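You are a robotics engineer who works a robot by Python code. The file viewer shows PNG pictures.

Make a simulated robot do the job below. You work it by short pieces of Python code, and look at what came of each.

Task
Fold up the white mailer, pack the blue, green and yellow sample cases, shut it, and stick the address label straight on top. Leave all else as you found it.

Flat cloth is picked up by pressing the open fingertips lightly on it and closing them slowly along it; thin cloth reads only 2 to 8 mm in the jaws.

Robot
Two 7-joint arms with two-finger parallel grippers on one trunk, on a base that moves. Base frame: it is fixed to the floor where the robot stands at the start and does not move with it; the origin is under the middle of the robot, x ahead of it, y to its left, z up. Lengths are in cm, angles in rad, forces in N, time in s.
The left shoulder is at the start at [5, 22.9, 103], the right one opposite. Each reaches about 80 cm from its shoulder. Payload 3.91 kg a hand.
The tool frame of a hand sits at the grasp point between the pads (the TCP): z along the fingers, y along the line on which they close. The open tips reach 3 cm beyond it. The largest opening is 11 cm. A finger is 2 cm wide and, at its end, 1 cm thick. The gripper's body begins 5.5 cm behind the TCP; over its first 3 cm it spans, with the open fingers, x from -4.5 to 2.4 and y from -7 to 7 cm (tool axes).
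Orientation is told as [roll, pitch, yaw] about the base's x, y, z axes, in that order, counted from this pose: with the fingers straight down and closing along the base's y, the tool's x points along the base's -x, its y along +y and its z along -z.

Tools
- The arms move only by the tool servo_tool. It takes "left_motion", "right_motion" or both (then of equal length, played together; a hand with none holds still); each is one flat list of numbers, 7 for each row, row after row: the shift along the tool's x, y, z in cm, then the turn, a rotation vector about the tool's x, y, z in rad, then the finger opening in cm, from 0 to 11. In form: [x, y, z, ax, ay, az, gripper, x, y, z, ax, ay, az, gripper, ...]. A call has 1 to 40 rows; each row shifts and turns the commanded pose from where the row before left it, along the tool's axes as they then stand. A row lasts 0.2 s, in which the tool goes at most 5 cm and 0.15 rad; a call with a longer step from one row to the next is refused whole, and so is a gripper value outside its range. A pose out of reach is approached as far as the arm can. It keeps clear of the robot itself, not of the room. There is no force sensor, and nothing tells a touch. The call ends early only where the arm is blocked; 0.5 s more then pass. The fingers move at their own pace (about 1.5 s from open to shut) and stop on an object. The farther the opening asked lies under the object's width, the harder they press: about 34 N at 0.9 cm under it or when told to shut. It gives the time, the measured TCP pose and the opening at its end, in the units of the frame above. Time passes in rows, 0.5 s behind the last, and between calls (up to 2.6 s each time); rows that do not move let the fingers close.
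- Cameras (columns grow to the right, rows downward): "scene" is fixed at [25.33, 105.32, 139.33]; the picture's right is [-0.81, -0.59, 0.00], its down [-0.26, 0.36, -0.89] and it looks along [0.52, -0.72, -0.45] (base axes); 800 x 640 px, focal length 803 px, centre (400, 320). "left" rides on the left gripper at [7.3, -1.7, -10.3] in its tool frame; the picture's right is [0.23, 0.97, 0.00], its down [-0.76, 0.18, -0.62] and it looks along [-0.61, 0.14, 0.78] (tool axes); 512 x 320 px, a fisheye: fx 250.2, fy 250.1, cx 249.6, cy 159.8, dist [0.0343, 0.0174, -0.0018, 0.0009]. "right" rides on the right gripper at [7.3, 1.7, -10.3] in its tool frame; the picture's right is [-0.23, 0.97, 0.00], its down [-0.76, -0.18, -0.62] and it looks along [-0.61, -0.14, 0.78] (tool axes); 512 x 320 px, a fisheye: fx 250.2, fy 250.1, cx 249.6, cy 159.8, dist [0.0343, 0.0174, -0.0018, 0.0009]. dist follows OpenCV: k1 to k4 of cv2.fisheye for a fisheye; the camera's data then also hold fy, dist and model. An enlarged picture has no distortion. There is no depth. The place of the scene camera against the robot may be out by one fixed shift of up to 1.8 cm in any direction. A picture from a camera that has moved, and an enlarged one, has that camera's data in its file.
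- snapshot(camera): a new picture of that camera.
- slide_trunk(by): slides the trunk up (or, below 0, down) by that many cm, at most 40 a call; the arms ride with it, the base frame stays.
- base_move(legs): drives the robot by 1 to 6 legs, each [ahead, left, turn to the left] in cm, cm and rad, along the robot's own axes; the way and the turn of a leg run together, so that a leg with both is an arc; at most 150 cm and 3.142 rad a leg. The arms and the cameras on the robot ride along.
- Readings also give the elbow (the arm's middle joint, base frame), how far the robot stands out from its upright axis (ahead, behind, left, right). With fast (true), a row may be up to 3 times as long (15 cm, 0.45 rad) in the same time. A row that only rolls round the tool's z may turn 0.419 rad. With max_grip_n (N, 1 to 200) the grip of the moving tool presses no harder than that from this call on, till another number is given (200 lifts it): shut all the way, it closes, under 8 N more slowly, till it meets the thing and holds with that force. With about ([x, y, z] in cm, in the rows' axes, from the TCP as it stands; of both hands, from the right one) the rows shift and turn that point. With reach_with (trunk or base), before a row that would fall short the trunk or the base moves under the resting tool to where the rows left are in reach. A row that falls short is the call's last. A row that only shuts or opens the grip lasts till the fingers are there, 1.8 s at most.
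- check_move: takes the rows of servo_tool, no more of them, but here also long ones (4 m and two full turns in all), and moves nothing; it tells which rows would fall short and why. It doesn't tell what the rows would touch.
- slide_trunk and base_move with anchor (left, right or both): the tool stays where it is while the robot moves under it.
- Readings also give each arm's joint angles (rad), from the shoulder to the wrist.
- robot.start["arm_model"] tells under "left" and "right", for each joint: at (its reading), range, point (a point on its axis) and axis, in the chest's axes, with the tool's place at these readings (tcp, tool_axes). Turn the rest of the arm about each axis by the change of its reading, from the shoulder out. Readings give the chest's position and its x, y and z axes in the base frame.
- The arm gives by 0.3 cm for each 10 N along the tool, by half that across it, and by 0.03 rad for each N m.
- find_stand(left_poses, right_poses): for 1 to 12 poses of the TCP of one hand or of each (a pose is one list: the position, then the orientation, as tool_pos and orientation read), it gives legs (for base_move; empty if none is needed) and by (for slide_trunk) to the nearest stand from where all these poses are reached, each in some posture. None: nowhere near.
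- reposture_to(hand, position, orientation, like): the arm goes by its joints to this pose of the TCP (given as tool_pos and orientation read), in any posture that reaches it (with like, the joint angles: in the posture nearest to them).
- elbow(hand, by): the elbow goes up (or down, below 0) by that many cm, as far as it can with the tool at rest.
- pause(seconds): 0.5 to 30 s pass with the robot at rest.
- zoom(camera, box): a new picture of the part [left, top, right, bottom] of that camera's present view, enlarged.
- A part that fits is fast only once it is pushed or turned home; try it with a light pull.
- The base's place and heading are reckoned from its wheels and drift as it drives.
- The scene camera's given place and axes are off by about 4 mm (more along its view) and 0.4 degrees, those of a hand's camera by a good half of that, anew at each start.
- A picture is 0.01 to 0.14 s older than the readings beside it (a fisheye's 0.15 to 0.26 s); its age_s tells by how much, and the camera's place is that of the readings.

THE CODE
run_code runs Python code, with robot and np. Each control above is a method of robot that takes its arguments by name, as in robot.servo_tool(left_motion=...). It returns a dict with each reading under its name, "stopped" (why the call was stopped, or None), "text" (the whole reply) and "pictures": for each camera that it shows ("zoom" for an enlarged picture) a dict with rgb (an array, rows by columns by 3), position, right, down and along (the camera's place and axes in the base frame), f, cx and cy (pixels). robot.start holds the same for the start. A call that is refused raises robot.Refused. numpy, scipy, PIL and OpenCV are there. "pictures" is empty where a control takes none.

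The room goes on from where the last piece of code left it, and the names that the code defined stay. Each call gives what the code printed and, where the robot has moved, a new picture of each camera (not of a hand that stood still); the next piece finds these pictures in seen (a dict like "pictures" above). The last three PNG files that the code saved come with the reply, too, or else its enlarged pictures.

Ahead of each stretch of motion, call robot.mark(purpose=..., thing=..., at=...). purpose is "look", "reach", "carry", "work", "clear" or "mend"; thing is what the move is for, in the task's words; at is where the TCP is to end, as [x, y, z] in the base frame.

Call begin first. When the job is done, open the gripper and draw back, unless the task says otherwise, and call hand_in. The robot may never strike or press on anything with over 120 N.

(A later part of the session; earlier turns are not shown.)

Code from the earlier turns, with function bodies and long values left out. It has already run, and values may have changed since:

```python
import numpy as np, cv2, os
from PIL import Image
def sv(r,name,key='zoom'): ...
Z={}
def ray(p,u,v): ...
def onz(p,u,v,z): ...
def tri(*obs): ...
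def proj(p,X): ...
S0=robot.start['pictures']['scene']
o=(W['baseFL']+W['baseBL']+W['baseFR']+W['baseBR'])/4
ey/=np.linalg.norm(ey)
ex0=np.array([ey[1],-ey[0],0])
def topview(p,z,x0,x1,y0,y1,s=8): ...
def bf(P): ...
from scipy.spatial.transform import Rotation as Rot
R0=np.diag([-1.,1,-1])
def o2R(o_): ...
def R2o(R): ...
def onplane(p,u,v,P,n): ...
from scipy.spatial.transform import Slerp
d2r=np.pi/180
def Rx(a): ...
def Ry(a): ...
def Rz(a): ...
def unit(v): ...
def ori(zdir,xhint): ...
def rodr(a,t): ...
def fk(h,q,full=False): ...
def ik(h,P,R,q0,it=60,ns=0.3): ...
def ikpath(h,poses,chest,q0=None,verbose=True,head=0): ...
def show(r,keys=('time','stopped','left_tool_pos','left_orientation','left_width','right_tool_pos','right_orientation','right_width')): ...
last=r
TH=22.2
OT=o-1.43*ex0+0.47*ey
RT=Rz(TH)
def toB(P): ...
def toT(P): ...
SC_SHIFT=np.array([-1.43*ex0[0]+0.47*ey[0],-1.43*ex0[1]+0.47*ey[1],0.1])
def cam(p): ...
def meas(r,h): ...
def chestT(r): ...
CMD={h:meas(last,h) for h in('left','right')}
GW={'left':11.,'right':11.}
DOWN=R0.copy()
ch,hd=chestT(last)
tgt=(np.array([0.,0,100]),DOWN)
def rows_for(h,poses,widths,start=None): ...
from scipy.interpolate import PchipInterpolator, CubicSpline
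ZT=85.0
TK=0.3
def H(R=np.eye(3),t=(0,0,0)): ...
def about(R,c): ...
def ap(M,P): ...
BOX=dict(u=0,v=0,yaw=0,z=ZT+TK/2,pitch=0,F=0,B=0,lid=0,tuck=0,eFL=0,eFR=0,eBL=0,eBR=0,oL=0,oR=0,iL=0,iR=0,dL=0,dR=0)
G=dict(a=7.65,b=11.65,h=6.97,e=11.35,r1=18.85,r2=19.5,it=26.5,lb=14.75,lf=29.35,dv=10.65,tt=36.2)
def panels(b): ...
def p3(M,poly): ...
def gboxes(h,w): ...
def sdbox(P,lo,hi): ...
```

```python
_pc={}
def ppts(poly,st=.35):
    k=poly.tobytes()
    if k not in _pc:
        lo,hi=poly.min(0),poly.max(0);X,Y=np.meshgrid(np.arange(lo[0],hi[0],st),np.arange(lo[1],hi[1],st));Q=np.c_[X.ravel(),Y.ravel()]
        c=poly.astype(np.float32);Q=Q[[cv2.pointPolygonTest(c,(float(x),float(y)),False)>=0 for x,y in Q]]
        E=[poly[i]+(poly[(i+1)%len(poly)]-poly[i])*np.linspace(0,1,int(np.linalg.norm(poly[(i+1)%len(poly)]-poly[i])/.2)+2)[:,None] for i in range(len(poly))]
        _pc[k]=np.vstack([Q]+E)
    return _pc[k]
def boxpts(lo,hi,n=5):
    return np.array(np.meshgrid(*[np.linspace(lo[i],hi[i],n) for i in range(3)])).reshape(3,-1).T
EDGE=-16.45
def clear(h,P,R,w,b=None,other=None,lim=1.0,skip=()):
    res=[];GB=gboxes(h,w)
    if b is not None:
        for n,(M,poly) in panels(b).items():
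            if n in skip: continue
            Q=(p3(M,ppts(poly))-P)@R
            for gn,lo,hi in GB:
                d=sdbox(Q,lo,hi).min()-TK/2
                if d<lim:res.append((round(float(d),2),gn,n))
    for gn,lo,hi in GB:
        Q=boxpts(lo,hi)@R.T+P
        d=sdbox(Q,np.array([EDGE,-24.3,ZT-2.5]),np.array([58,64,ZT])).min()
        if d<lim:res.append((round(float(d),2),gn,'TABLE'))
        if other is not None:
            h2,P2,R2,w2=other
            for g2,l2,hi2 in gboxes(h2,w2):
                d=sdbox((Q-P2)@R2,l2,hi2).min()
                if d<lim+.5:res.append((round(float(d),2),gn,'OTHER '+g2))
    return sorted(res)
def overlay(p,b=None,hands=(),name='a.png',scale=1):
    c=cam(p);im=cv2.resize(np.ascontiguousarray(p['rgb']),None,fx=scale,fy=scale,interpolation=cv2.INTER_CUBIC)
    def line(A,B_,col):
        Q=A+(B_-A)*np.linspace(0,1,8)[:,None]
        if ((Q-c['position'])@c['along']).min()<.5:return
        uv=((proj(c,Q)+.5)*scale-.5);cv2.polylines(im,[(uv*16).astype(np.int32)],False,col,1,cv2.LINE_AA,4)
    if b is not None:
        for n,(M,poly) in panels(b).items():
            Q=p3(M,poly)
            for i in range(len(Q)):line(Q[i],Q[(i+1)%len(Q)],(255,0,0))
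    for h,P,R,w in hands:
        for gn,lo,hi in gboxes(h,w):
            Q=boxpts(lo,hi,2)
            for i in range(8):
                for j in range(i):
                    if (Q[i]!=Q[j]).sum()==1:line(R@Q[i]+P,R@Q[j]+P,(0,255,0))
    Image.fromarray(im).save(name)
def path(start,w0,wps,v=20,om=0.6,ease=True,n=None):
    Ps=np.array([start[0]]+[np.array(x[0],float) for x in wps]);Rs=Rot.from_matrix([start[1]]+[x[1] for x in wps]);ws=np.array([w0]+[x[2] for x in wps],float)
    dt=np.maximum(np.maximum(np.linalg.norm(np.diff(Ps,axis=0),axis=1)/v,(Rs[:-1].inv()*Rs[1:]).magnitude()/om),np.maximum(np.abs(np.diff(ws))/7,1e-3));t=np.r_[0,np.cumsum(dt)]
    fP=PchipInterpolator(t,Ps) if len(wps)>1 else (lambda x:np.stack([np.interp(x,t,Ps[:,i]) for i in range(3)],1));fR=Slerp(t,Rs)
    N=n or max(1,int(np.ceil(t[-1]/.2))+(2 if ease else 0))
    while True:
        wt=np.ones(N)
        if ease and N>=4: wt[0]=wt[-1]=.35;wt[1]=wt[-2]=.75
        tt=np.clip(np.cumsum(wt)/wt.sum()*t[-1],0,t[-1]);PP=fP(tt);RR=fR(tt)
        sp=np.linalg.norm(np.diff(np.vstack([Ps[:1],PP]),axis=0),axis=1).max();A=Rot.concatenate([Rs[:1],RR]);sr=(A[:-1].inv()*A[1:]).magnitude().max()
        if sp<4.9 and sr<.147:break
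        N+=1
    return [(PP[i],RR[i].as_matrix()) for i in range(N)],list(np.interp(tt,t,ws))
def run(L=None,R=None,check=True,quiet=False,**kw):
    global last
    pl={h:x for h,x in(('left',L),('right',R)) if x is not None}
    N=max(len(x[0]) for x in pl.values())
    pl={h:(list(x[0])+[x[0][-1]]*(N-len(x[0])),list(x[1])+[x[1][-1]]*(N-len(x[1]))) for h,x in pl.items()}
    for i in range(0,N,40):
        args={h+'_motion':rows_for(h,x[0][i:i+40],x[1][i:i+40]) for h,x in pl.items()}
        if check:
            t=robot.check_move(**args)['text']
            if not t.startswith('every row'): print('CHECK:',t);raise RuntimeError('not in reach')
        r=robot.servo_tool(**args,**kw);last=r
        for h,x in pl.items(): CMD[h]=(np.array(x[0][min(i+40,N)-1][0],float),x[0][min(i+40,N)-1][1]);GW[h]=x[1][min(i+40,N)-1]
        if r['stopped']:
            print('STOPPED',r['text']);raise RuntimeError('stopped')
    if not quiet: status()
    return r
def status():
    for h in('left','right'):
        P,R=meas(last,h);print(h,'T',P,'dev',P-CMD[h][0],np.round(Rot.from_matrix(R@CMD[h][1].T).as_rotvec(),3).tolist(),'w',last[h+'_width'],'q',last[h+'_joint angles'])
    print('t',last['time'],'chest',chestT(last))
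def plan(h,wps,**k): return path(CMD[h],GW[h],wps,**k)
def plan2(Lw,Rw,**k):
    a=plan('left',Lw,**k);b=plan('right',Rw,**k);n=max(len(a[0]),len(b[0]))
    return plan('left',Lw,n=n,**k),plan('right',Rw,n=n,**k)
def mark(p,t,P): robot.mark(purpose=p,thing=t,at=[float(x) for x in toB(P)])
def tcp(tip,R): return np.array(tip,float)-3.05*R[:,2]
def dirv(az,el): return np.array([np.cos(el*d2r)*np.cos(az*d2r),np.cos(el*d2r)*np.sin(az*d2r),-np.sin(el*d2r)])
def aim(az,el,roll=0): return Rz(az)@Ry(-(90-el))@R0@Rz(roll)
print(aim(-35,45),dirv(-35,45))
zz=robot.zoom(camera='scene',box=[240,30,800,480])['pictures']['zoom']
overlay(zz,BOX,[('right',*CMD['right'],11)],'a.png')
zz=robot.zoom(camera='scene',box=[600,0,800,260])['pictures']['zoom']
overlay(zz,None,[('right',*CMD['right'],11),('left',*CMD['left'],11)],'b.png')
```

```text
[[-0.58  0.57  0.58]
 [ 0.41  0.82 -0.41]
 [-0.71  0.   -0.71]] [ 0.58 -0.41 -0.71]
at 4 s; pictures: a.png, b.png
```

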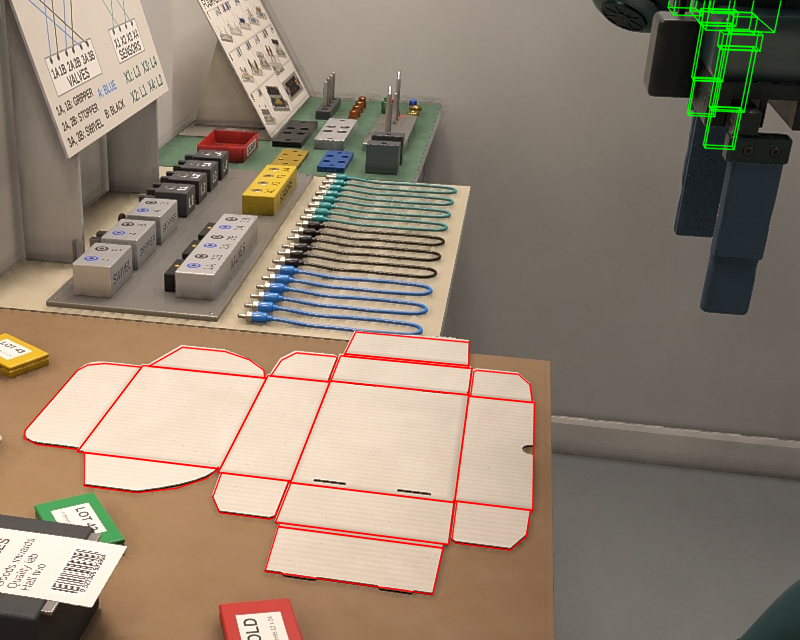

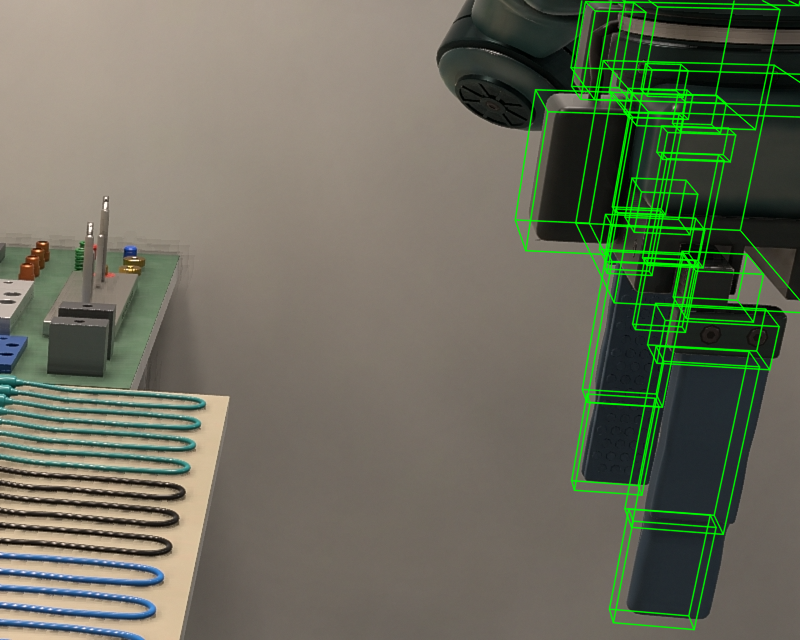

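```python
RS=aim(-35,45)
Lw=[(np.array([-24,26,104.]),aim(-20,62),4),(tcp([-24.0,8.5,83.0],RS),RS,0.0)]
Rw=[(np.array([-4,0.5,99.]),DOWN,7),(tcp([1.5,0,85.95],DOWN),DOWN,7)]
a,b=plan2(Lw,Rw,v=22)
print(len(a[0]),len(b[0]))
for i in range(0,len(a[0])):
    c=clear('left',*a[0][i],a[1][i],BOX,('right',*b[0][i],b[1][i]),lim=2)
    if c:print(i,c[:3])
mark('reach','white mailer',Rw[-1][0])
r=run(a,b)
```

```text
14 14
CHECK: left hand would fall short: row 7, 8, 9, 10, 11, 12, 13, 14 (row 7: joint 4 at its end (1 is at the shoulder); short by 4.1 cm and 0.105 rad; the last pose is in reach with the trunk moved by 5.0 cm; with reach_with the robot looks for a place from which the rows are in reach)
Traceback (most recent call last):
  File "code18", line 10, in <module>
    r=run(a,b)
  File "code17", line 71, in run
    if not t.startswith('every row'): print('CHECK:',t);raise RuntimeError('not in reach')
                                                        ^^^^^^^^^^^^^^^^^^^^^^^^^^^^^^^^^^
RuntimeError: not in reach
at 4 s; pictures: scene
```

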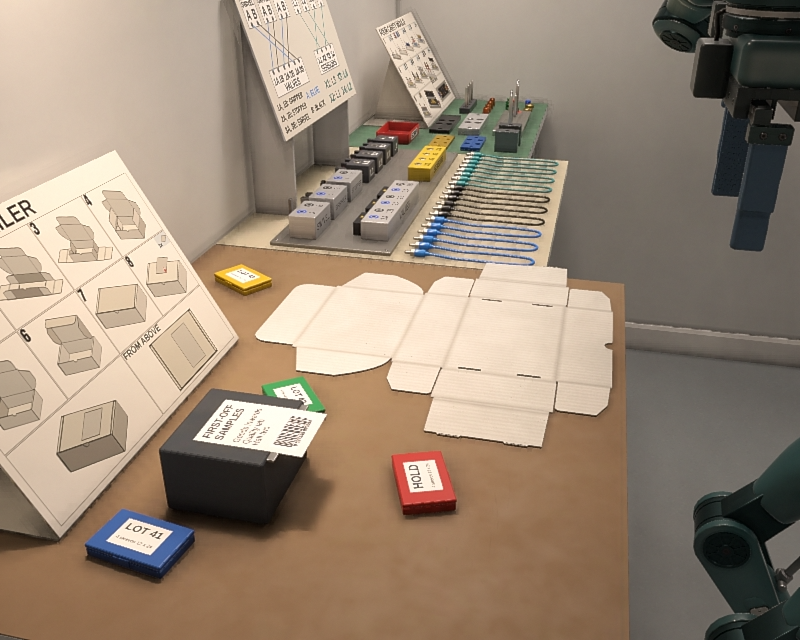

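```python
RS=aim(-40,45)
def wr(P,R): return np.array(P)-19*R[:,2]
sh=np.array([-48.7,23.2,118])
st=(CMD['left'][0]+[0,0,5],CMD['left'][1])
Lw=[(np.array([-20,27,104.]),aim(-20,75),4),(tcp([-22.0,7.5,82.7],RS),RS,0.0)]
a=path(st,11,Lw,v=22)
print([round(np.linalg.norm(wr(*p)-sh),1) for p in a[0]])
for p,w in zip(*a): 
    c=clear('left',*p,w,BOX,lim=2)
    if c: print(c[:2])
B1=dict(BOX,u=-6)
print(clear('left',*a[0][-1],0,B1,lim=2))
def wall_angle(h,P,R,w,b,key,pan,a0=0,a1=170):
    for an in np.arange(a0,a1,1.):
        M,poly=panels(dict(b,**{key:an}))[pan];Q=(p3(M,ppts(poly))-P)@R
        ds=[sdbox(Q,lo,hi).min()-TK/2 for gn,lo,hi in gboxes(h,w)]
        if min(ds)>0: return an
an=0;scoop=[]
for ph,rr in[(-32,6.3),(-15,5.6),(0,5.4),(20,5.3),(40,5.3),(60,5.3),(80,5.3),(95,5.3),(110,5.3)]:
    tip=np.array([-13.65-rr*np.cos(ph*d2r),6.5,85.15+rr*np.sin(ph*d2r)]);P=tcp(tip,RS)
    an=wall_angle('left',P,RS,0,B1,'F','front',max(an,ph));scoop.append((P,RS,0))
    print(ph,tip,an,round(np.linalg.norm(wr(P,RS)-sh),1),clear('left',P,RS,0,dict(B1,F=an),('right',np.array([-4.5,0,88.3]),DOWN,7),lim=1.2)[:4])
```

```text
[np.float64(43.5), np.float64(40.8), np.float64(37.5), np.float64(34.3), np.float64(31.3), np.float64(28.6), np.float64(26.3), np.float64(24.3), np.float64(22.4), np.float64(21.2), np.float64(20.8), np.float64(21.3), np.float64(22.8), np.float64(24.4), np.float64(25.3)]
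[(1.0, 'tip+', 'front'), (1.25, 'fin+', 'front'), (1.53, 'tip-', 'front')]
-32 [-18.99   6.5   81.81] 15.0 28.0 [(0.07, 'fin+', 'front'), (0.54, 'body', 'eFL'), (0.89, 'fin-', 'front'), (1.09, 'blk+', 'front')]
-15 [-19.06   6.5   83.7 ] 26.0 26.6 [(0.11, 'fin+', 'front'), (0.92, 'fin-', 'front'), (1.14, 'tip+', 'front')]
0 [-19.05   6.5   85.15] 33.0 25.6 [(0.0, 'fin+', 'front'), (0.62, 'tip+', 'front'), (0.82, 'fin-', 'front'), (0.98, 'tip-', 'front')]
20 [-18.63   6.5   86.96] 46.0 24.7 [(0.1, 'fin+', 'front'), (0.47, 'tip+', 'front'), (1.0, 'tip-', 'front'), (1.01, 'fin-', 'front')]
40 [-17.71   6.5   88.56] 57.0 24.5 [(0.0, 'tip+', 'front'), (0.3, 'fin+', 'front'), (0.53, 'tip-', 'front'), (1.17, 'fin-', 'front')]
60 [-16.3    6.5   89.74] 77.0 25.0 [(0.03, 'tip+', 'front'), (0.69, 'tip-', 'front'), (1.09, 'fin+', 'front')]
80 [-14.57   6.5   90.37] 95.0 26.1 [(0.05, 'tip+', 'front'), (0.72, 'tip-', 'front')]
95 [-13.19   6.5   90.43] 108.0 27.3 [(0.09, 'tip+', 'front'), (0.74, 'tip-', 'front')]
110 [-11.84   6.5   90.13] 119.0 28.6 [(0.02, 'tip+', 'front'), (0.55, 'tip-', 'front')]
at 4 s; pictures: none, as the robot has not moved
```

```python
mark('reach','white mailer',tcp([1.5,0,85.95],DOWN))
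last=robot.slide_trunk(by=5)
CMD={h:meas(last,h) for h in('left','right')}
RS=aim(-35,45)
Lw=[(np.array([-20.5,20,96.]),aim(-25,88),3),(tcp([-22.0,7.5,82.3],RS),RS,0.0)]
Rw=[(np.array([-3,0.5,101.]),DOWN,7),(tcp([1.5,0,85.95],DOWN),DOWN,7)]
a,b=plan2(Lw,Rw,v=24)
print([round(float(np.linalg.norm(wr(*p)-sh)),1) for p in a[0]])
for i in range(0,len(a[0])):
    c=clear('left',*a[0][i],a[1][i],BOX,('right',*b[0][i],b[1][i]),lim=2)
    if c:print(i,c[:3])
r=run(a,b)
```

```text
[43.5, 40.8, 37.5, 34.7, 32.3, 30.5, 29.2, 28.3, 27.9, 27.9, 27.1, 25.9, 24.9, 24.3, 24.1, 24.2, 24.6, 25.1, 25.4]
CHECK: left hand would fall short: row 15, 16, 17, 18, 19 (row 15: joint 1, 2 at its end (1 is at the shoulder); short by 1.6 cm and 0.07 rad; another posture of the arm reaches the last pose; with reach_with the robot looks for a place from which the rows are in reach)
Traceback (most recent call last):
  File "code20", line 12, in <module>
    r=run(a,b)
  File "code17", line 71, in run
    if not t.startswith('every row'): print('CHECK:',t);raise RuntimeError('not in reach')
                                                        ^^^^^^^^^^^^^^^^^^^^^^^^^^^^^^^^^^
RuntimeError: not in reach
at 5 s; pictures: scene, right, left
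```

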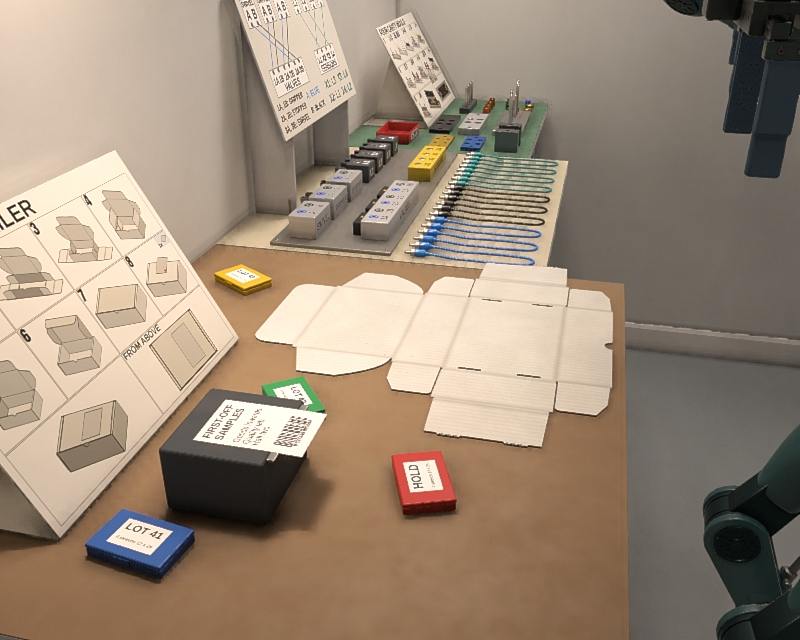

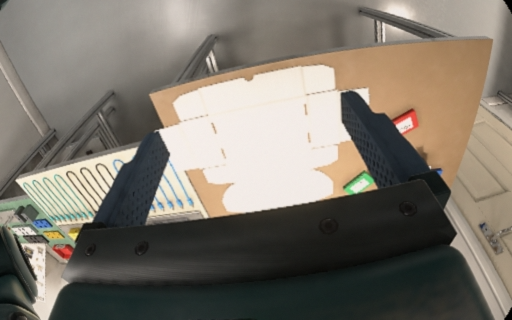

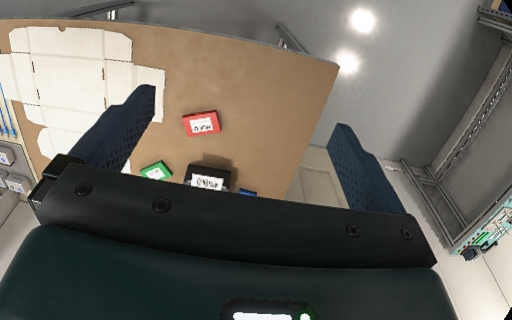

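```python
ch,hd=chestT(last);print(ch,hd)
mid=(np.array([-20.5,21,97.]),aim(-25,80))
seq=[mid,(tcp([-22.0,7.5,82.3],RS),RS),(tcp([-19,6.5,85.15],RS),RS),(tcp([-16.3,6.5,89.7],RS),RS),(tcp([-11.8,6.5,90.1],RS),RS)]
res=ikpath('left',seq,ch,np.array([0.1,.9,-.2,2.0,1.2,-1.2,0.5]),head=hd)
qa=np.array(last['left_joint angles']);qb=res[0][0]
for s in np.linspace(0,1,7):
    p,R_,pts,_=fk('left',qa+(qb-qa)*s,True);print('   ',p+ch,R_[:,2],pts[3]+ch)
Z['Lc']=sv(robot.zoom(camera='left',box=[130,90,270,230]),'a.png')
Z['Rc']=sv(robot.zoom(camera='right',box=[320,100,440,220]),'b.png')
```

```text
[-53.53   0.13 117.92] -0.255716446489469
l 0 [ 1.29  1.15 -1.37  2.43  1.33 -1.51  0.83] err 0.00 0.000 elb [19.05 50.38 -3.59] wr [29.94 22.39 -2.21]
l 1 [ 0.61  0.91 -1.58  2.43 -0.09 -1.1   1.13] err 0.00 0.000 elb [ 16.72  46.22 -16.85] wr [ 18.68  16.39 -20.03]
l 2 [ 0.67  0.87 -1.46  2.43  0.09 -1.15  1.04] err 0.00 0.000 elb [ 18.46  45.29 -16.82] wr [ 21.69  15.4  -17.18]
l 3 [ 0.79  0.86 -1.36  2.45  0.32 -1.21  0.98] err 0.00 0.000 elb [ 20.64  45.15 -15.01] wr [ 24.39  15.41 -12.63]
l 4 [ 0.85  0.84 -1.31  2.33  0.44 -1.13  0.9 ] err 0.00 0.000 elb [ 22.05  44.65 -14.2 ] wr [ 28.89  15.43 -12.23]
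    [-19.76  42.49 127.03] [-0. -0. -1.] [-47.5   48.26 136.02]
    [-21.42  46.51 119.73] [-0.01 -0.02 -1.  ] [-49.87  51.18 131.  ]
    [-21.73  46.37 111.94] [-0.03 -0.05 -1.  ] [-50.13  53.12 125.49]
    [-20.83  42.47 105.22] [-0.03 -0.07 -1.  ] [-48.25  54.   120.38]
    [-19.64  35.93 100.56] [ 0.   -0.07 -1.  ] [-44.59  53.81 116.46]
    [-19.31  28.28  98.05] [ 0.07 -0.07 -1.  ] [-39.74  52.61 114.34]
    [-20.59  21.15  97.  ] [ 0.16 -0.07 -0.98] [-34.48  50.51 114.33]
at 5 s; pictures: a.png, b.png
```

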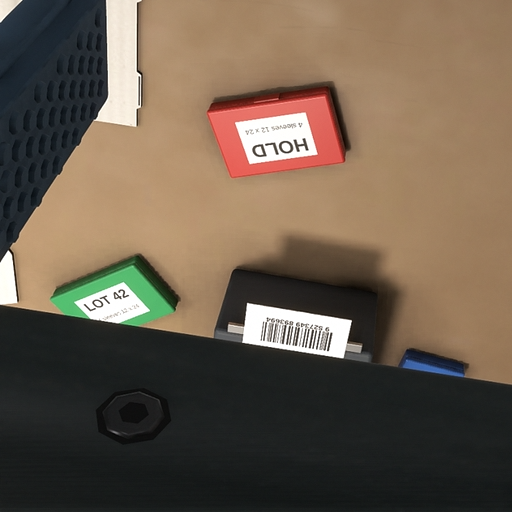

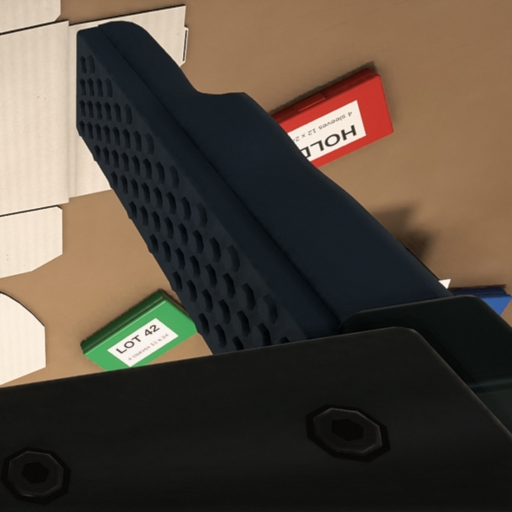

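```python
def repost(h,P,R,like):
    global last
    last=robot.reposture_to(hand=h,position=[float(x) for x in toB(P)],orientation=[float(x) for x in R2o(RT@R)],like=[float(x) for x in like])
    CMD[h]=(np.array(P,float),R)
    if last['stopped']: print(last['text'])
    status()
q,ep,er=ik('left',Rz(-hd)@(mid[0]-ch),Rz(-hd)@mid[1],[0.8,.95,-.9,2.4,1.0,-1.5,0.8],ns=0);print(q,ep,er,fk('left',q,True)[2][3])
mark('reach','white mailer',tcp([-22.0,7.5,82.3],RS))
repost('left',*mid,q)
Lw=[(tcp([-22.0,7.5,82.3],RS),RS,0.0)]
Rw=[(np.array([-3,0.5,101.]),DOWN,7),(tcp([1.5,0,85.95],DOWN),DOWN,7)]
a,b=plan2(Lw,Rw,v=24)
for i in range(0,len(a[0])):
    c=clear('left',*a[0][i],a[1][i],BOX,('right',*b[0][i],b[1][i]),lim=2)
    if c:print(i,c[:3])
mark('reach','white mailer',Rw[-1][0])
r=run(a,b)
```

```text
[ 0.86  1.05 -0.89  2.43  1.25 -1.72  0.77] 1.507288760336424e-14 3.084985784366123e-16 [18.46 49.08 -9.94]
left T [-20.45  20.89  96.93] dev [ 0.05 -0.11 -0.07] [0.007, -0.002, 0.002] w 11.0 q [0.866, 1.049, -0.899, 2.428, 1.246, -1.721, 0.777]
right T [-24.97   2.82 126.19] dev [-0.04  0.02  0.02] [-0.0, 0.0, 0.002] w 10.99 q [1.991, 0.08, -1.079, 1.651, -1.059, 2.011, -1.346]
t 7.8 chest (array([-53.54,   0.23, 117.99]), np.float64(-0.255716446489469))
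CHECK: left hand would fall short: row 5, 6, 7, 9 (row 5: joint 4 at its end (1 is at the shoulder); short by 1.7 cm and 0.07 rad; another posture of the arm reaches the last pose; with reach_with the robot looks for a place from which the rows are in reach)
Traceback (most recent call last):
  File "code22", line 17, in <module>
    r=run(a,b)
  File "code17", line 71, in run
    if not t.startswith('every row'): print('CHECK:',t);raise RuntimeError('not in reach')
                                                        ^^^^^^^^^^^^^^^^^^^^^^^^^^^^^^^^^^
RuntimeError: not in reach
at 8 s; pictures: scene, left
```

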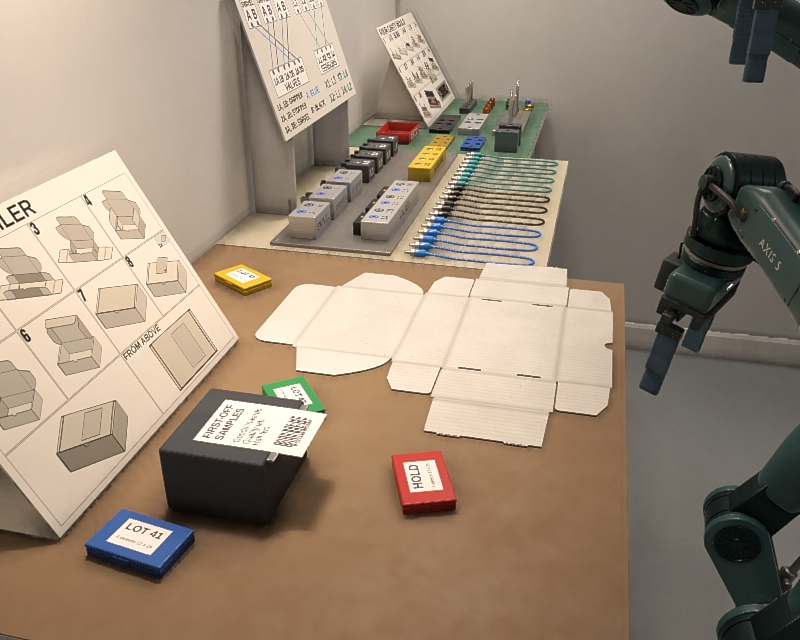

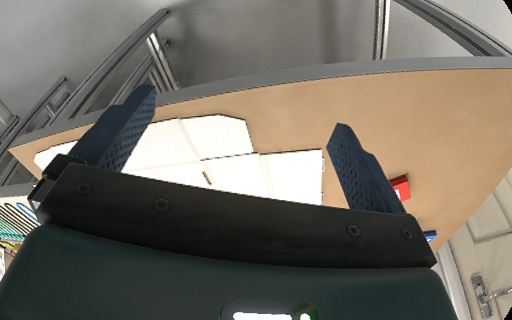

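```python
def chk(h,poses,w=5):
    if len(poses)>40:
        idx=np.unique(np.linspace(0,len(poses)-1,40).astype(int));poses=[poses[i] for i in idx]
    return robot.check_move(**{h+'_motion':rows_for(h,[(p[0],p[1]) for p in poses],[w]*len(poses))})['text']
Lw=[(np.array([-22.5,13,88.]),aim(-30,68),3),(tcp([-22.0,7.5,82.0],RS),RS,0.0)]
a=plan('left',Lw,v=24)
print([round(float(np.linalg.norm(wr(*p)-sh)),1) for p in a[0]])
for i in range(0,len(a[0])):
    c=clear('left',*a[0][i],a[1][i],BOX,lim=2)
    if c:print(i,c[:3])
an=0;scoop=[]
for ph,rr,el in[(-32,6.3,45),(-15,5.6,45),(0,5.4,47),(20,5.3,50),(40,5.3,50),(60,5.3,50),(80,5.3,48),(97,5.3,45)]:
    R_=aim(-35,el);tip=np.array([-13.65-rr*np.cos(ph*d2r),6.5,85.15+rr*np.sin(ph*d2r)]);P=tcp(tip,R_)
    an=wall_angle('left',P,R_,0,B1,'F','front',max(an,ph));scoop.append((P,R_,0))
    print(ph,tip,an,round(np.linalg.norm(wr(P,R_)-sh),1),clear('left',P,R_,0,dict(B1,F=an),('right',np.array([-4.5,0,88.3]),DOWN,7),lim=1.2)[:4])
s2=path(a[0][-1],0,scoop,v=8)
print(chk('left',a[0]+s2[0]))
```

```text
[25.1, 24.7, 24.4, 24.2, 24.1, 24.2, 24.4, 24.2, 24.2, 24.7, 25.3, 25.6]
-32 [-18.99   6.5   81.81] 12.0 27.8 [(0.0, 'fin+', 'front'), (0.71, 'fin-', 'front')]
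-15 [-19.06   6.5   83.7 ] 24.0 26.4 [(0.08, 'fin+', 'front'), (0.79, 'fin-', 'front'), (1.0, 'tip+', 'front')]
0 [-19.05   6.5   85.15] 33.0 25.4 [(0.05, 'fin+', 'front'), (0.64, 'tip+', 'front'), (0.78, 'fin-', 'front'), (0.94, 'tip-', 'front')]
20 [-18.63   6.5   86.96] 46.0 24.8 [(0.01, 'fin+', 'front'), (0.36, 'tip+', 'front'), (0.84, 'fin-', 'front'), (0.85, 'tip-', 'front')]
40 [-17.71   6.5   88.56] 58.0 24.6 [(0.09, 'tip+', 'front'), (0.4, 'fin+', 'front'), (0.58, 'tip-', 'front'), (1.15, 'fin-', 'front')]
60 [-16.3    6.5   89.74] 76.0 25.2 [(0.01, 'tip+', 'front'), (0.51, 'tip-', 'front'), (1.06, 'fin+', 'front')]
80 [-14.57   6.5   90.37] 95.0 26.1 [(0.08, 'tip+', 'front'), (0.65, 'tip-', 'front')]
97 [-13.     6.5   90.41] 109.0 27.0 [(0.09, 'tip+', 'front'), (0.64, 'tip-', 'front')]
every row is in reach
at 8 s; pictures: scene
```

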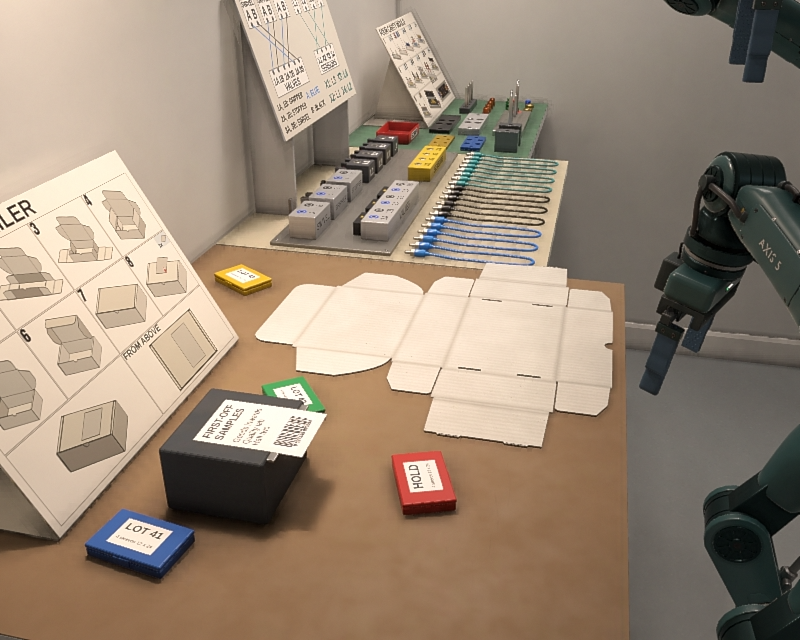

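```python
a,b=plan2(Lw,Rw,v=24)
for i in range(0,len(a[0])):
    c=clear('left',*a[0][i],a[1][i],BOX,('right',*b[0][i],b[1][i]),lim=2)
    if c:print(i,c[:3])
r=run(a,b)
```

```text
left T [-23.72   8.64  84.  ] dev [ 0.04 -0.1  -0.16] [-0.001, -0.003, 0.002] w 0.0 q [0.33, 0.887, -1.299, 2.414, -0.075, -1.077, 0.937]
right T [ 1.55  0.01 89.1 ] dev [0.05 0.01 0.1 ] [-0.005, 0.006, 0.001] w 6.96 q [1.475, 0.033, -1.77, 0.949, -1.531, 1.356, -2.229]
t 10.7 chest (array([-53.67,   0.19, 118.03]), np.float64(-0.255716446489469))
at 11 s; pictures: scene, right, left
```

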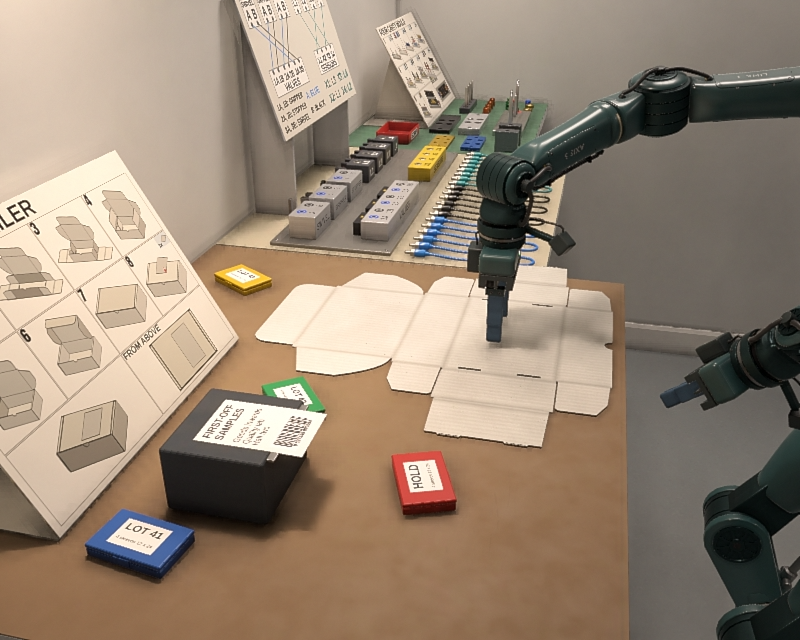

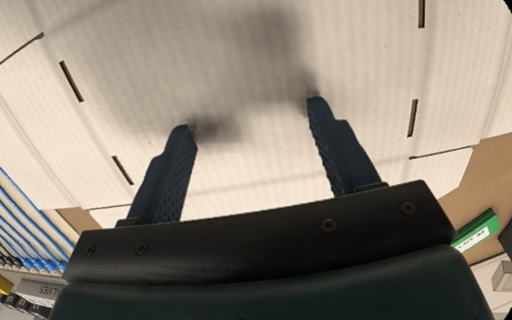

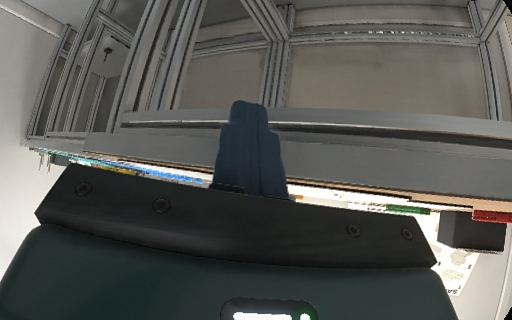

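```python
pr=cam(seen['right'])
for z in(85.1,85.3,85.6):
    A=[onz(pr,u,v,z) for u,v in[(70.5,82),(122.5,170),(412.5,118),(409,157.5)]];print(z,np.array(A)[:,:2].ravel(),A[2][1]-A[1][1],A[1][0]-A[0][0])
Z['t']=robot.zoom(camera='scene',box=[440,200,600,360])['pictures']['zoom']
overlay(Z['t'],BOX,[('right',*meas(last,'right'),7)],'a.png')
overlay(seen['right'],BOX,[('right',*meas(last,'right'),7)],'b.png',2)
zz=robot.zoom(camera='scene',box=[640,290,800,450])['pictures']['zoom']
overlay(zz,BOX,[('left',*meas(last,'left'),0)],'c.png')
```

```text
85.1 [ -4.18 -11.45   3.92 -11.43   4.04  11.45   7.85  11.8 ] 22.875529799462235 8.107138117909201
85.3 [ -4.21 -11.27   3.79 -11.24   3.9   11.31   7.66  11.66] 22.555592319749472 7.993751570805576
85.6 [ -4.24 -11.     3.58 -10.97   3.69  11.11   7.37  11.45] 22.075686100180338 7.82367175015014
at 11 s; pictures: a.png, b.png, c.png
```

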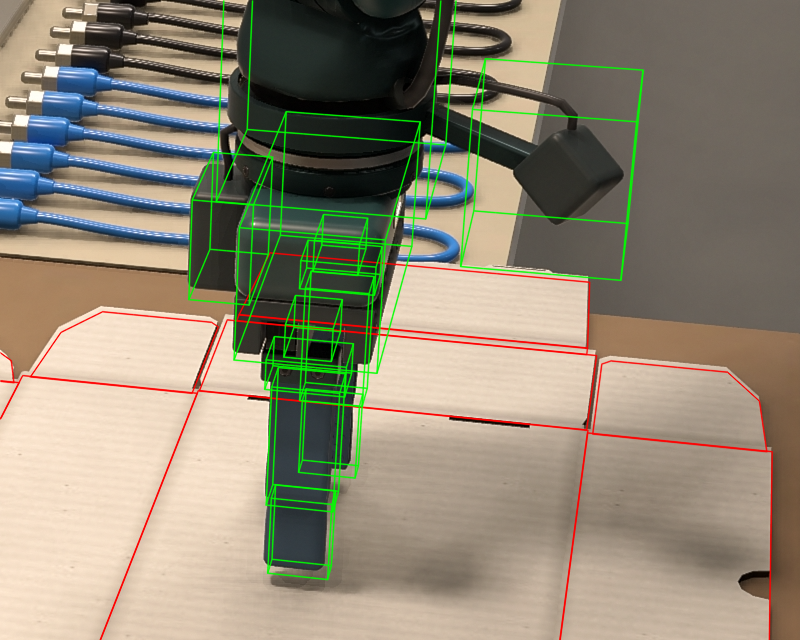

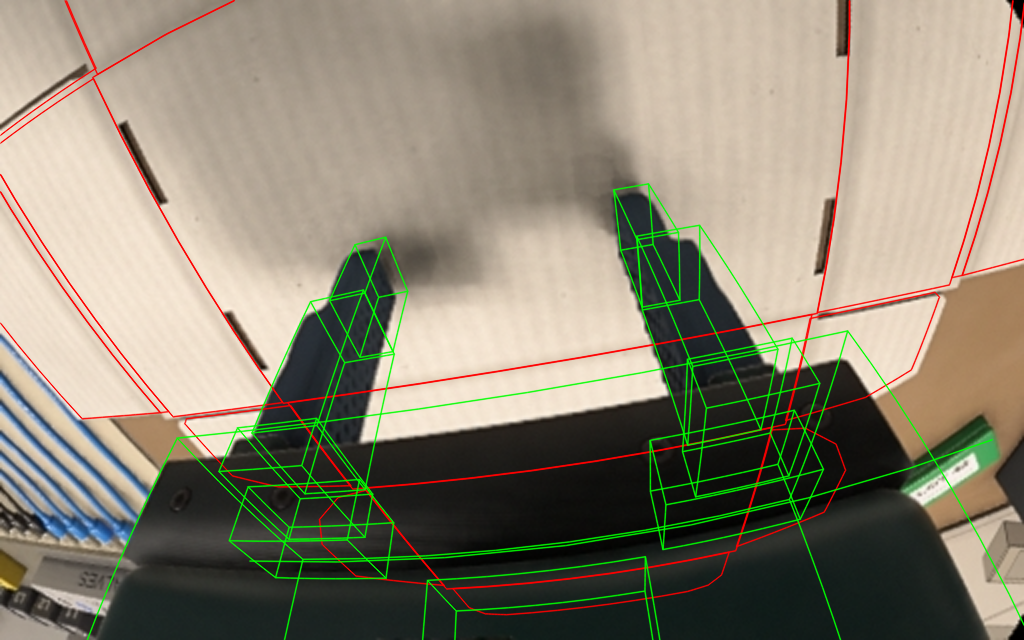

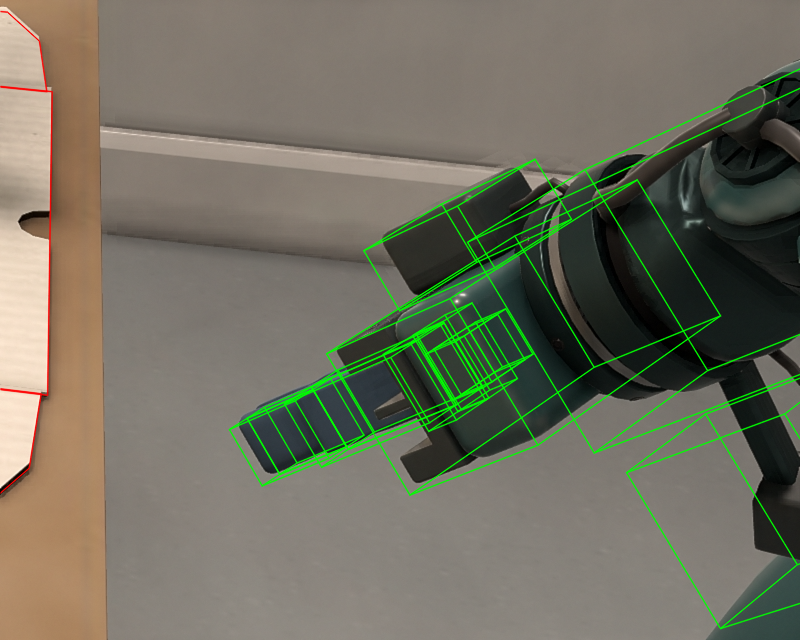

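```python
def gboxes(h,w):
    s=-1 if h=='left' else 1;B=[]
    for k in(1,-1):
        for nm,x,y0,y1,z0,z1 in[('tip',1.03,0,1.05,.1,3.0),('fin',1.15,0,1.6,-4.4,.1),('blk',1.35,-.1,1.85,-5.5,-4.4),('bar',.8,-1,1.5,-6.7,-5.5)]:
            ys=sorted([k*(w/2+y0),k*(w/2+y1)]);B.append((nm+('+' if k>0 else '-'),(-x,ys[0],z0),(x,ys[1],z1)))
    B+=[('body',(-2.4,-5.6,-10.5),(2.4,5.6,-5.5)),('xbox',(-4.5,-2.3,-10.2),(-2.4,2.3,-6.3)),('wrist',(-3.5,-3.5,-22),(3.5,3.5,-10.5)),('cam',(6.2,s*1.9-1.8,-13.5),(10,s*1.9+1.8,-9.4)),('brk',(3.5,s*1.3-1.3,-15),(7.5,s*1.3+1.3,-11.3))]
    return [(n,np.array(a),np.array(b)) for n,a,b in B]
def tcp(tip,R): return np.array(tip,float)-3.0*R[:,2]
mark('work','white mailer',[1.5,0,88.1])
r=run(R=plan('right',[(np.array([1.5,0,88.1]),DOWN,7)],v=2,ease=False))
```

```text
left T [-23.71   8.65  84.03] dev [ 0.06 -0.08 -0.13] [-0.001, -0.003, 0.0] w 0.0 q [0.33, 0.887, -1.299, 2.414, -0.073, -1.077, 0.937]
right T [ 1.54 -0.04 88.26] dev [ 0.04 -0.04  0.16] [-0.004, 0.004, 0.001] w 6.95 q [1.461, 0.026, -1.775, 0.935, -1.538, 1.342, -2.234]
t 11.6 chest (array([-53.71,   0.16, 118.04]), np.float64(-0.255716446489469))
at 12 s; pictures: scene, right
```

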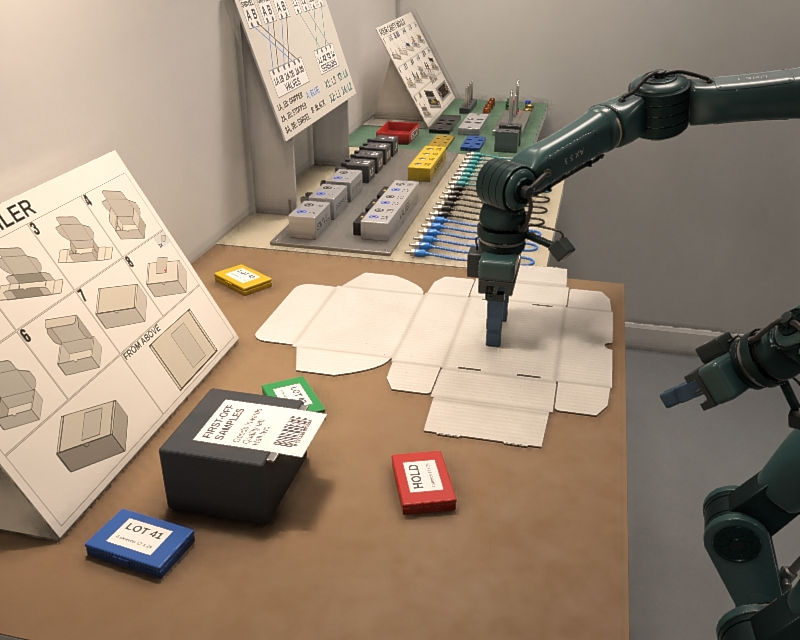

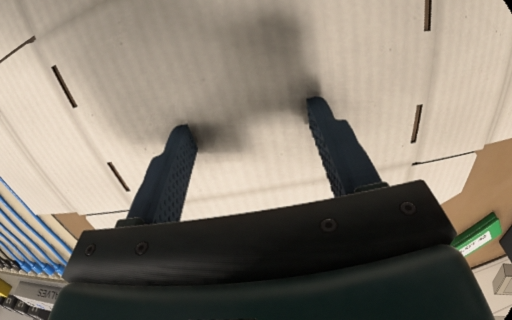

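```python
r=run(R=plan('right',[(np.array([1.5,0,87.9]),DOWN,7)],v=2,ease=False))
if meas(last,'right')[0][2]>88.14:
    mark('work','white mailer',[-4.5,0,87.9])
    r=run(R=plan('right',[(np.array([-4.5,0,87.9]),DOWN,7)],v=6))
    overlay(robot.zoom(camera='scene',box=[380,200,760,500])['pictures']['zoom'],B1,[],'a.png')
```

```text
left T [-23.73   8.65  84.02] dev [ 0.04 -0.08 -0.14] [-0.0, -0.005, 0.003] w 0.0 q [0.33, 0.887, -1.299, 2.414, -0.073, -1.077, 0.937]
right T [ 1.54 -0.04 88.24] dev [ 0.04 -0.04  0.34] [-0.001, 0.002, 0.004] w 6.95 q [1.459, 0.026, -1.773, 0.935, -1.538, 1.34, -2.236]
t 12.1 chest (array([-53.67,   0.13, 117.85]), np.float64(-0.255716446489469))
left T [-23.7    8.66  84.01] dev [ 0.06 -0.07 -0.15] [0.0, -0.002, 0.003] w 0.0 q [0.332, 0.887, -1.297, 2.419, -0.07, -1.082, 0.935]
right T [-4.51  0.11 88.28] dev [-0.01  0.11  0.38] [-0.001, -0.006, 0.005] w 6.96 q [1.513, 0.147, -1.836, 1.306, -1.559, 1.29, -1.984]
t 13.8 chest (array([-53.56,   0.31, 117.79]), np.float64(-0.255716446489469))
at 14 s; pictures: scene, right, a.png
```

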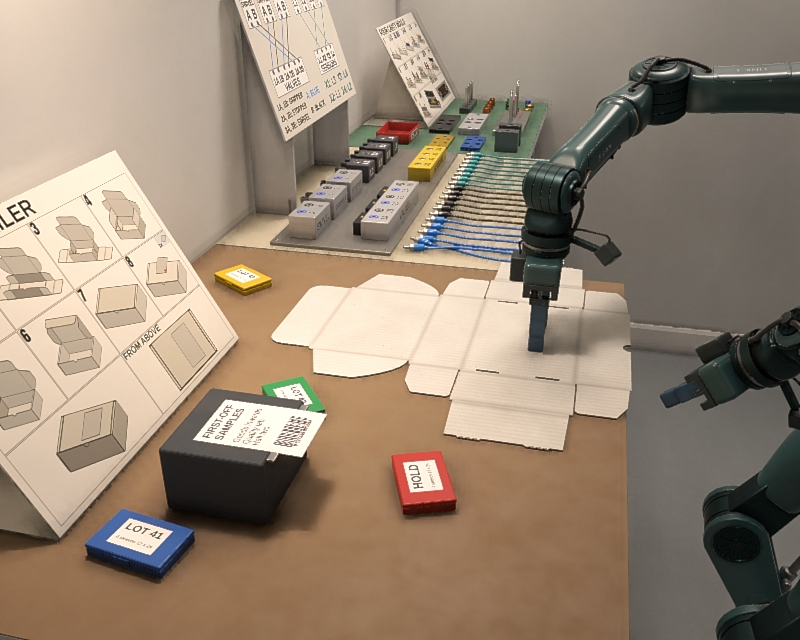

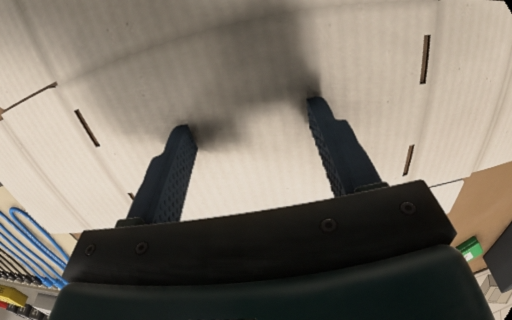

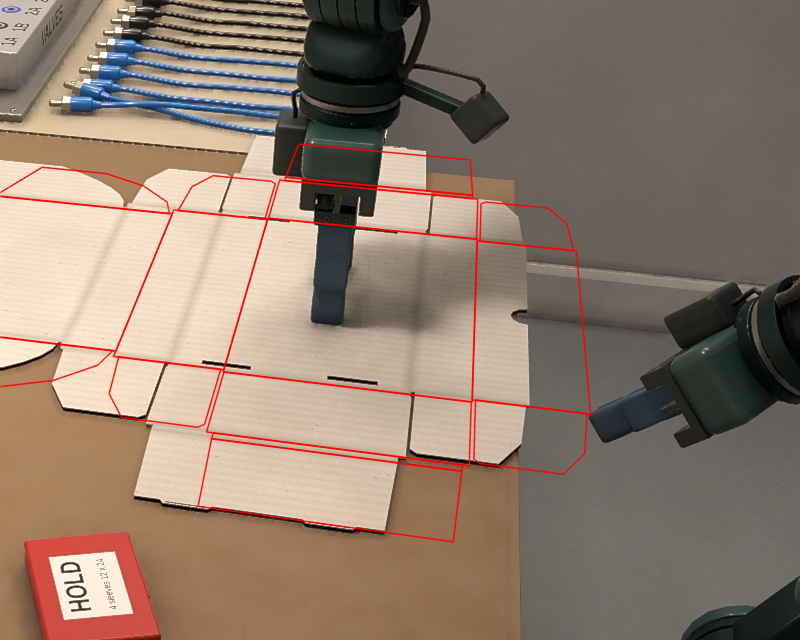

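```python
Z['e2']=sv(robot.zoom(camera='scene',box=[400,215,640,330]),'a.png')
Image.fromarray(Z['e']['rgb']).save('b.png')
Z['e3']=sv(robot.zoom(camera='right',box=[0,170,110,290]),'c.png')
```

```text
at 14 s; pictures: a.png, b.png, c.png
```

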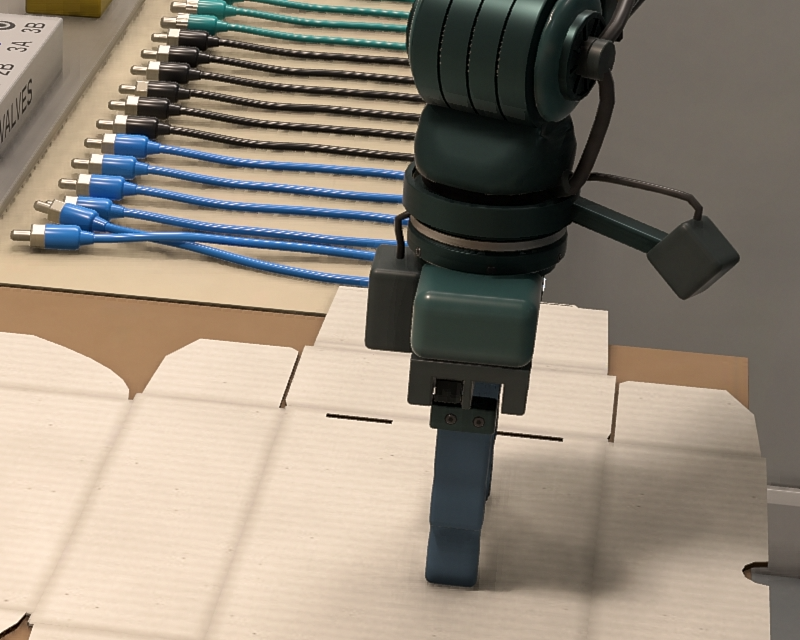

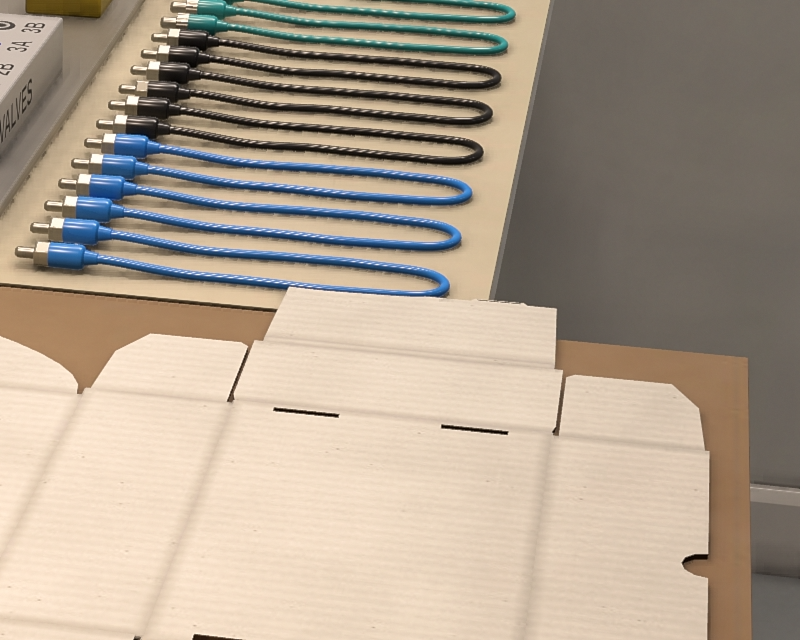

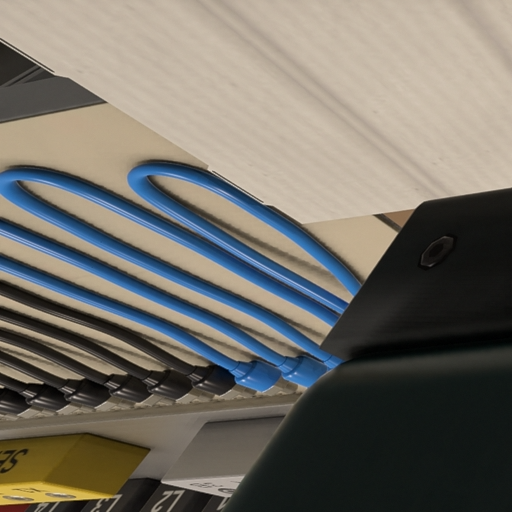

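```python
e0,e2,e3=cam(Z['e']),cam(Z['e2']),cam(Z['e3'])
print('loop2',tri((e0,456,236),(e3,5,184)))
print('loop1',tri((e0,446,284),(e3,134,178)))
print('bench edge', tri((e0,495,300),(e3,104,101)))
for n,p,u,v in[('p1 before',e0,62,255),('p2 before',e0,78,231),('p3 before',e0,92,208),('pA now',e2,60,237),('pB now',e2,78,216),('p3 now',e2,98,208)]: print(n,onz(p,u,v,85.6))
for n,u,v in[('loop1 end',134,178),('near strand',215,178),('near strand2',280,222),('near strand3',350,278),('tab a',212,172),('tab b',265,205),('corner',300,222),('tabF',55,75),('bench front',104,101)]: print(n,onz(e3,u,v,85.3),onz(e3,u,v,84.5))
Z['e4']=sv(robot.zoom(camera='right',box=[10,195,70,240]),'a.png')
Z['e5']=sv(robot.zoom(camera='scene',box=[400,225,500,290]),'b.png')
Z['e6']=sv(robot.zoom(camera='left',box=[70,125,230,200]),'c.png')
```

```text
loop2 (array([ -0.91, -36.18,  85.33]), [0.1995081501161098, 0.19950815011611314])
loop1 (array([ -1.08, -27.55,  86.24]), [0.44529869406229217, 0.4452986940623029])
bench edge (array([ -3.62, -28.05,  84.93]), [0.021308113078824714, 0.021308113078832243])
p1 before [ 19.38 -27.14  85.6 ]
p2 before [ 19.29 -30.79  85.6 ]
p3 before [ 19.27 -34.41  85.6 ]
pA now [ 20.06 -29.68  85.6 ]
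pB now [ 19.77 -33.02  85.6 ]
p3 now [ 18.94 -34.49  85.6 ]
loop1 end [  0.12 -31.09  85.3 ] [  0.83 -33.09  84.5 ]
near strand [  0.88 -27.78  85.3 ] [  1.64 -29.57  84.5 ]
near strand2 [  4.29 -28.06  85.3 ] [  5.26 -29.87  84.5 ]
near strand3 [  9.57 -29.17  85.3 ] [ 10.86 -31.04  84.5 ]
tab a [  0.51 -27.51  85.3 ] [  1.25 -29.28  84.5 ]
tab b [  3.   -27.51  85.3 ] [  3.89 -29.29  84.5 ]
corner [  4.5  -27.17  85.3 ] [  5.48 -28.92  84.5 ]
tabF [ -5.23 -27.54  85.3 ] [ -4.84 -29.32  84.5 ]
bench front [ -3.82 -27.29  85.3 ] [ -3.35 -29.05  84.5 ]
at 14 s; pictures: a.png, b.png, c.png
```

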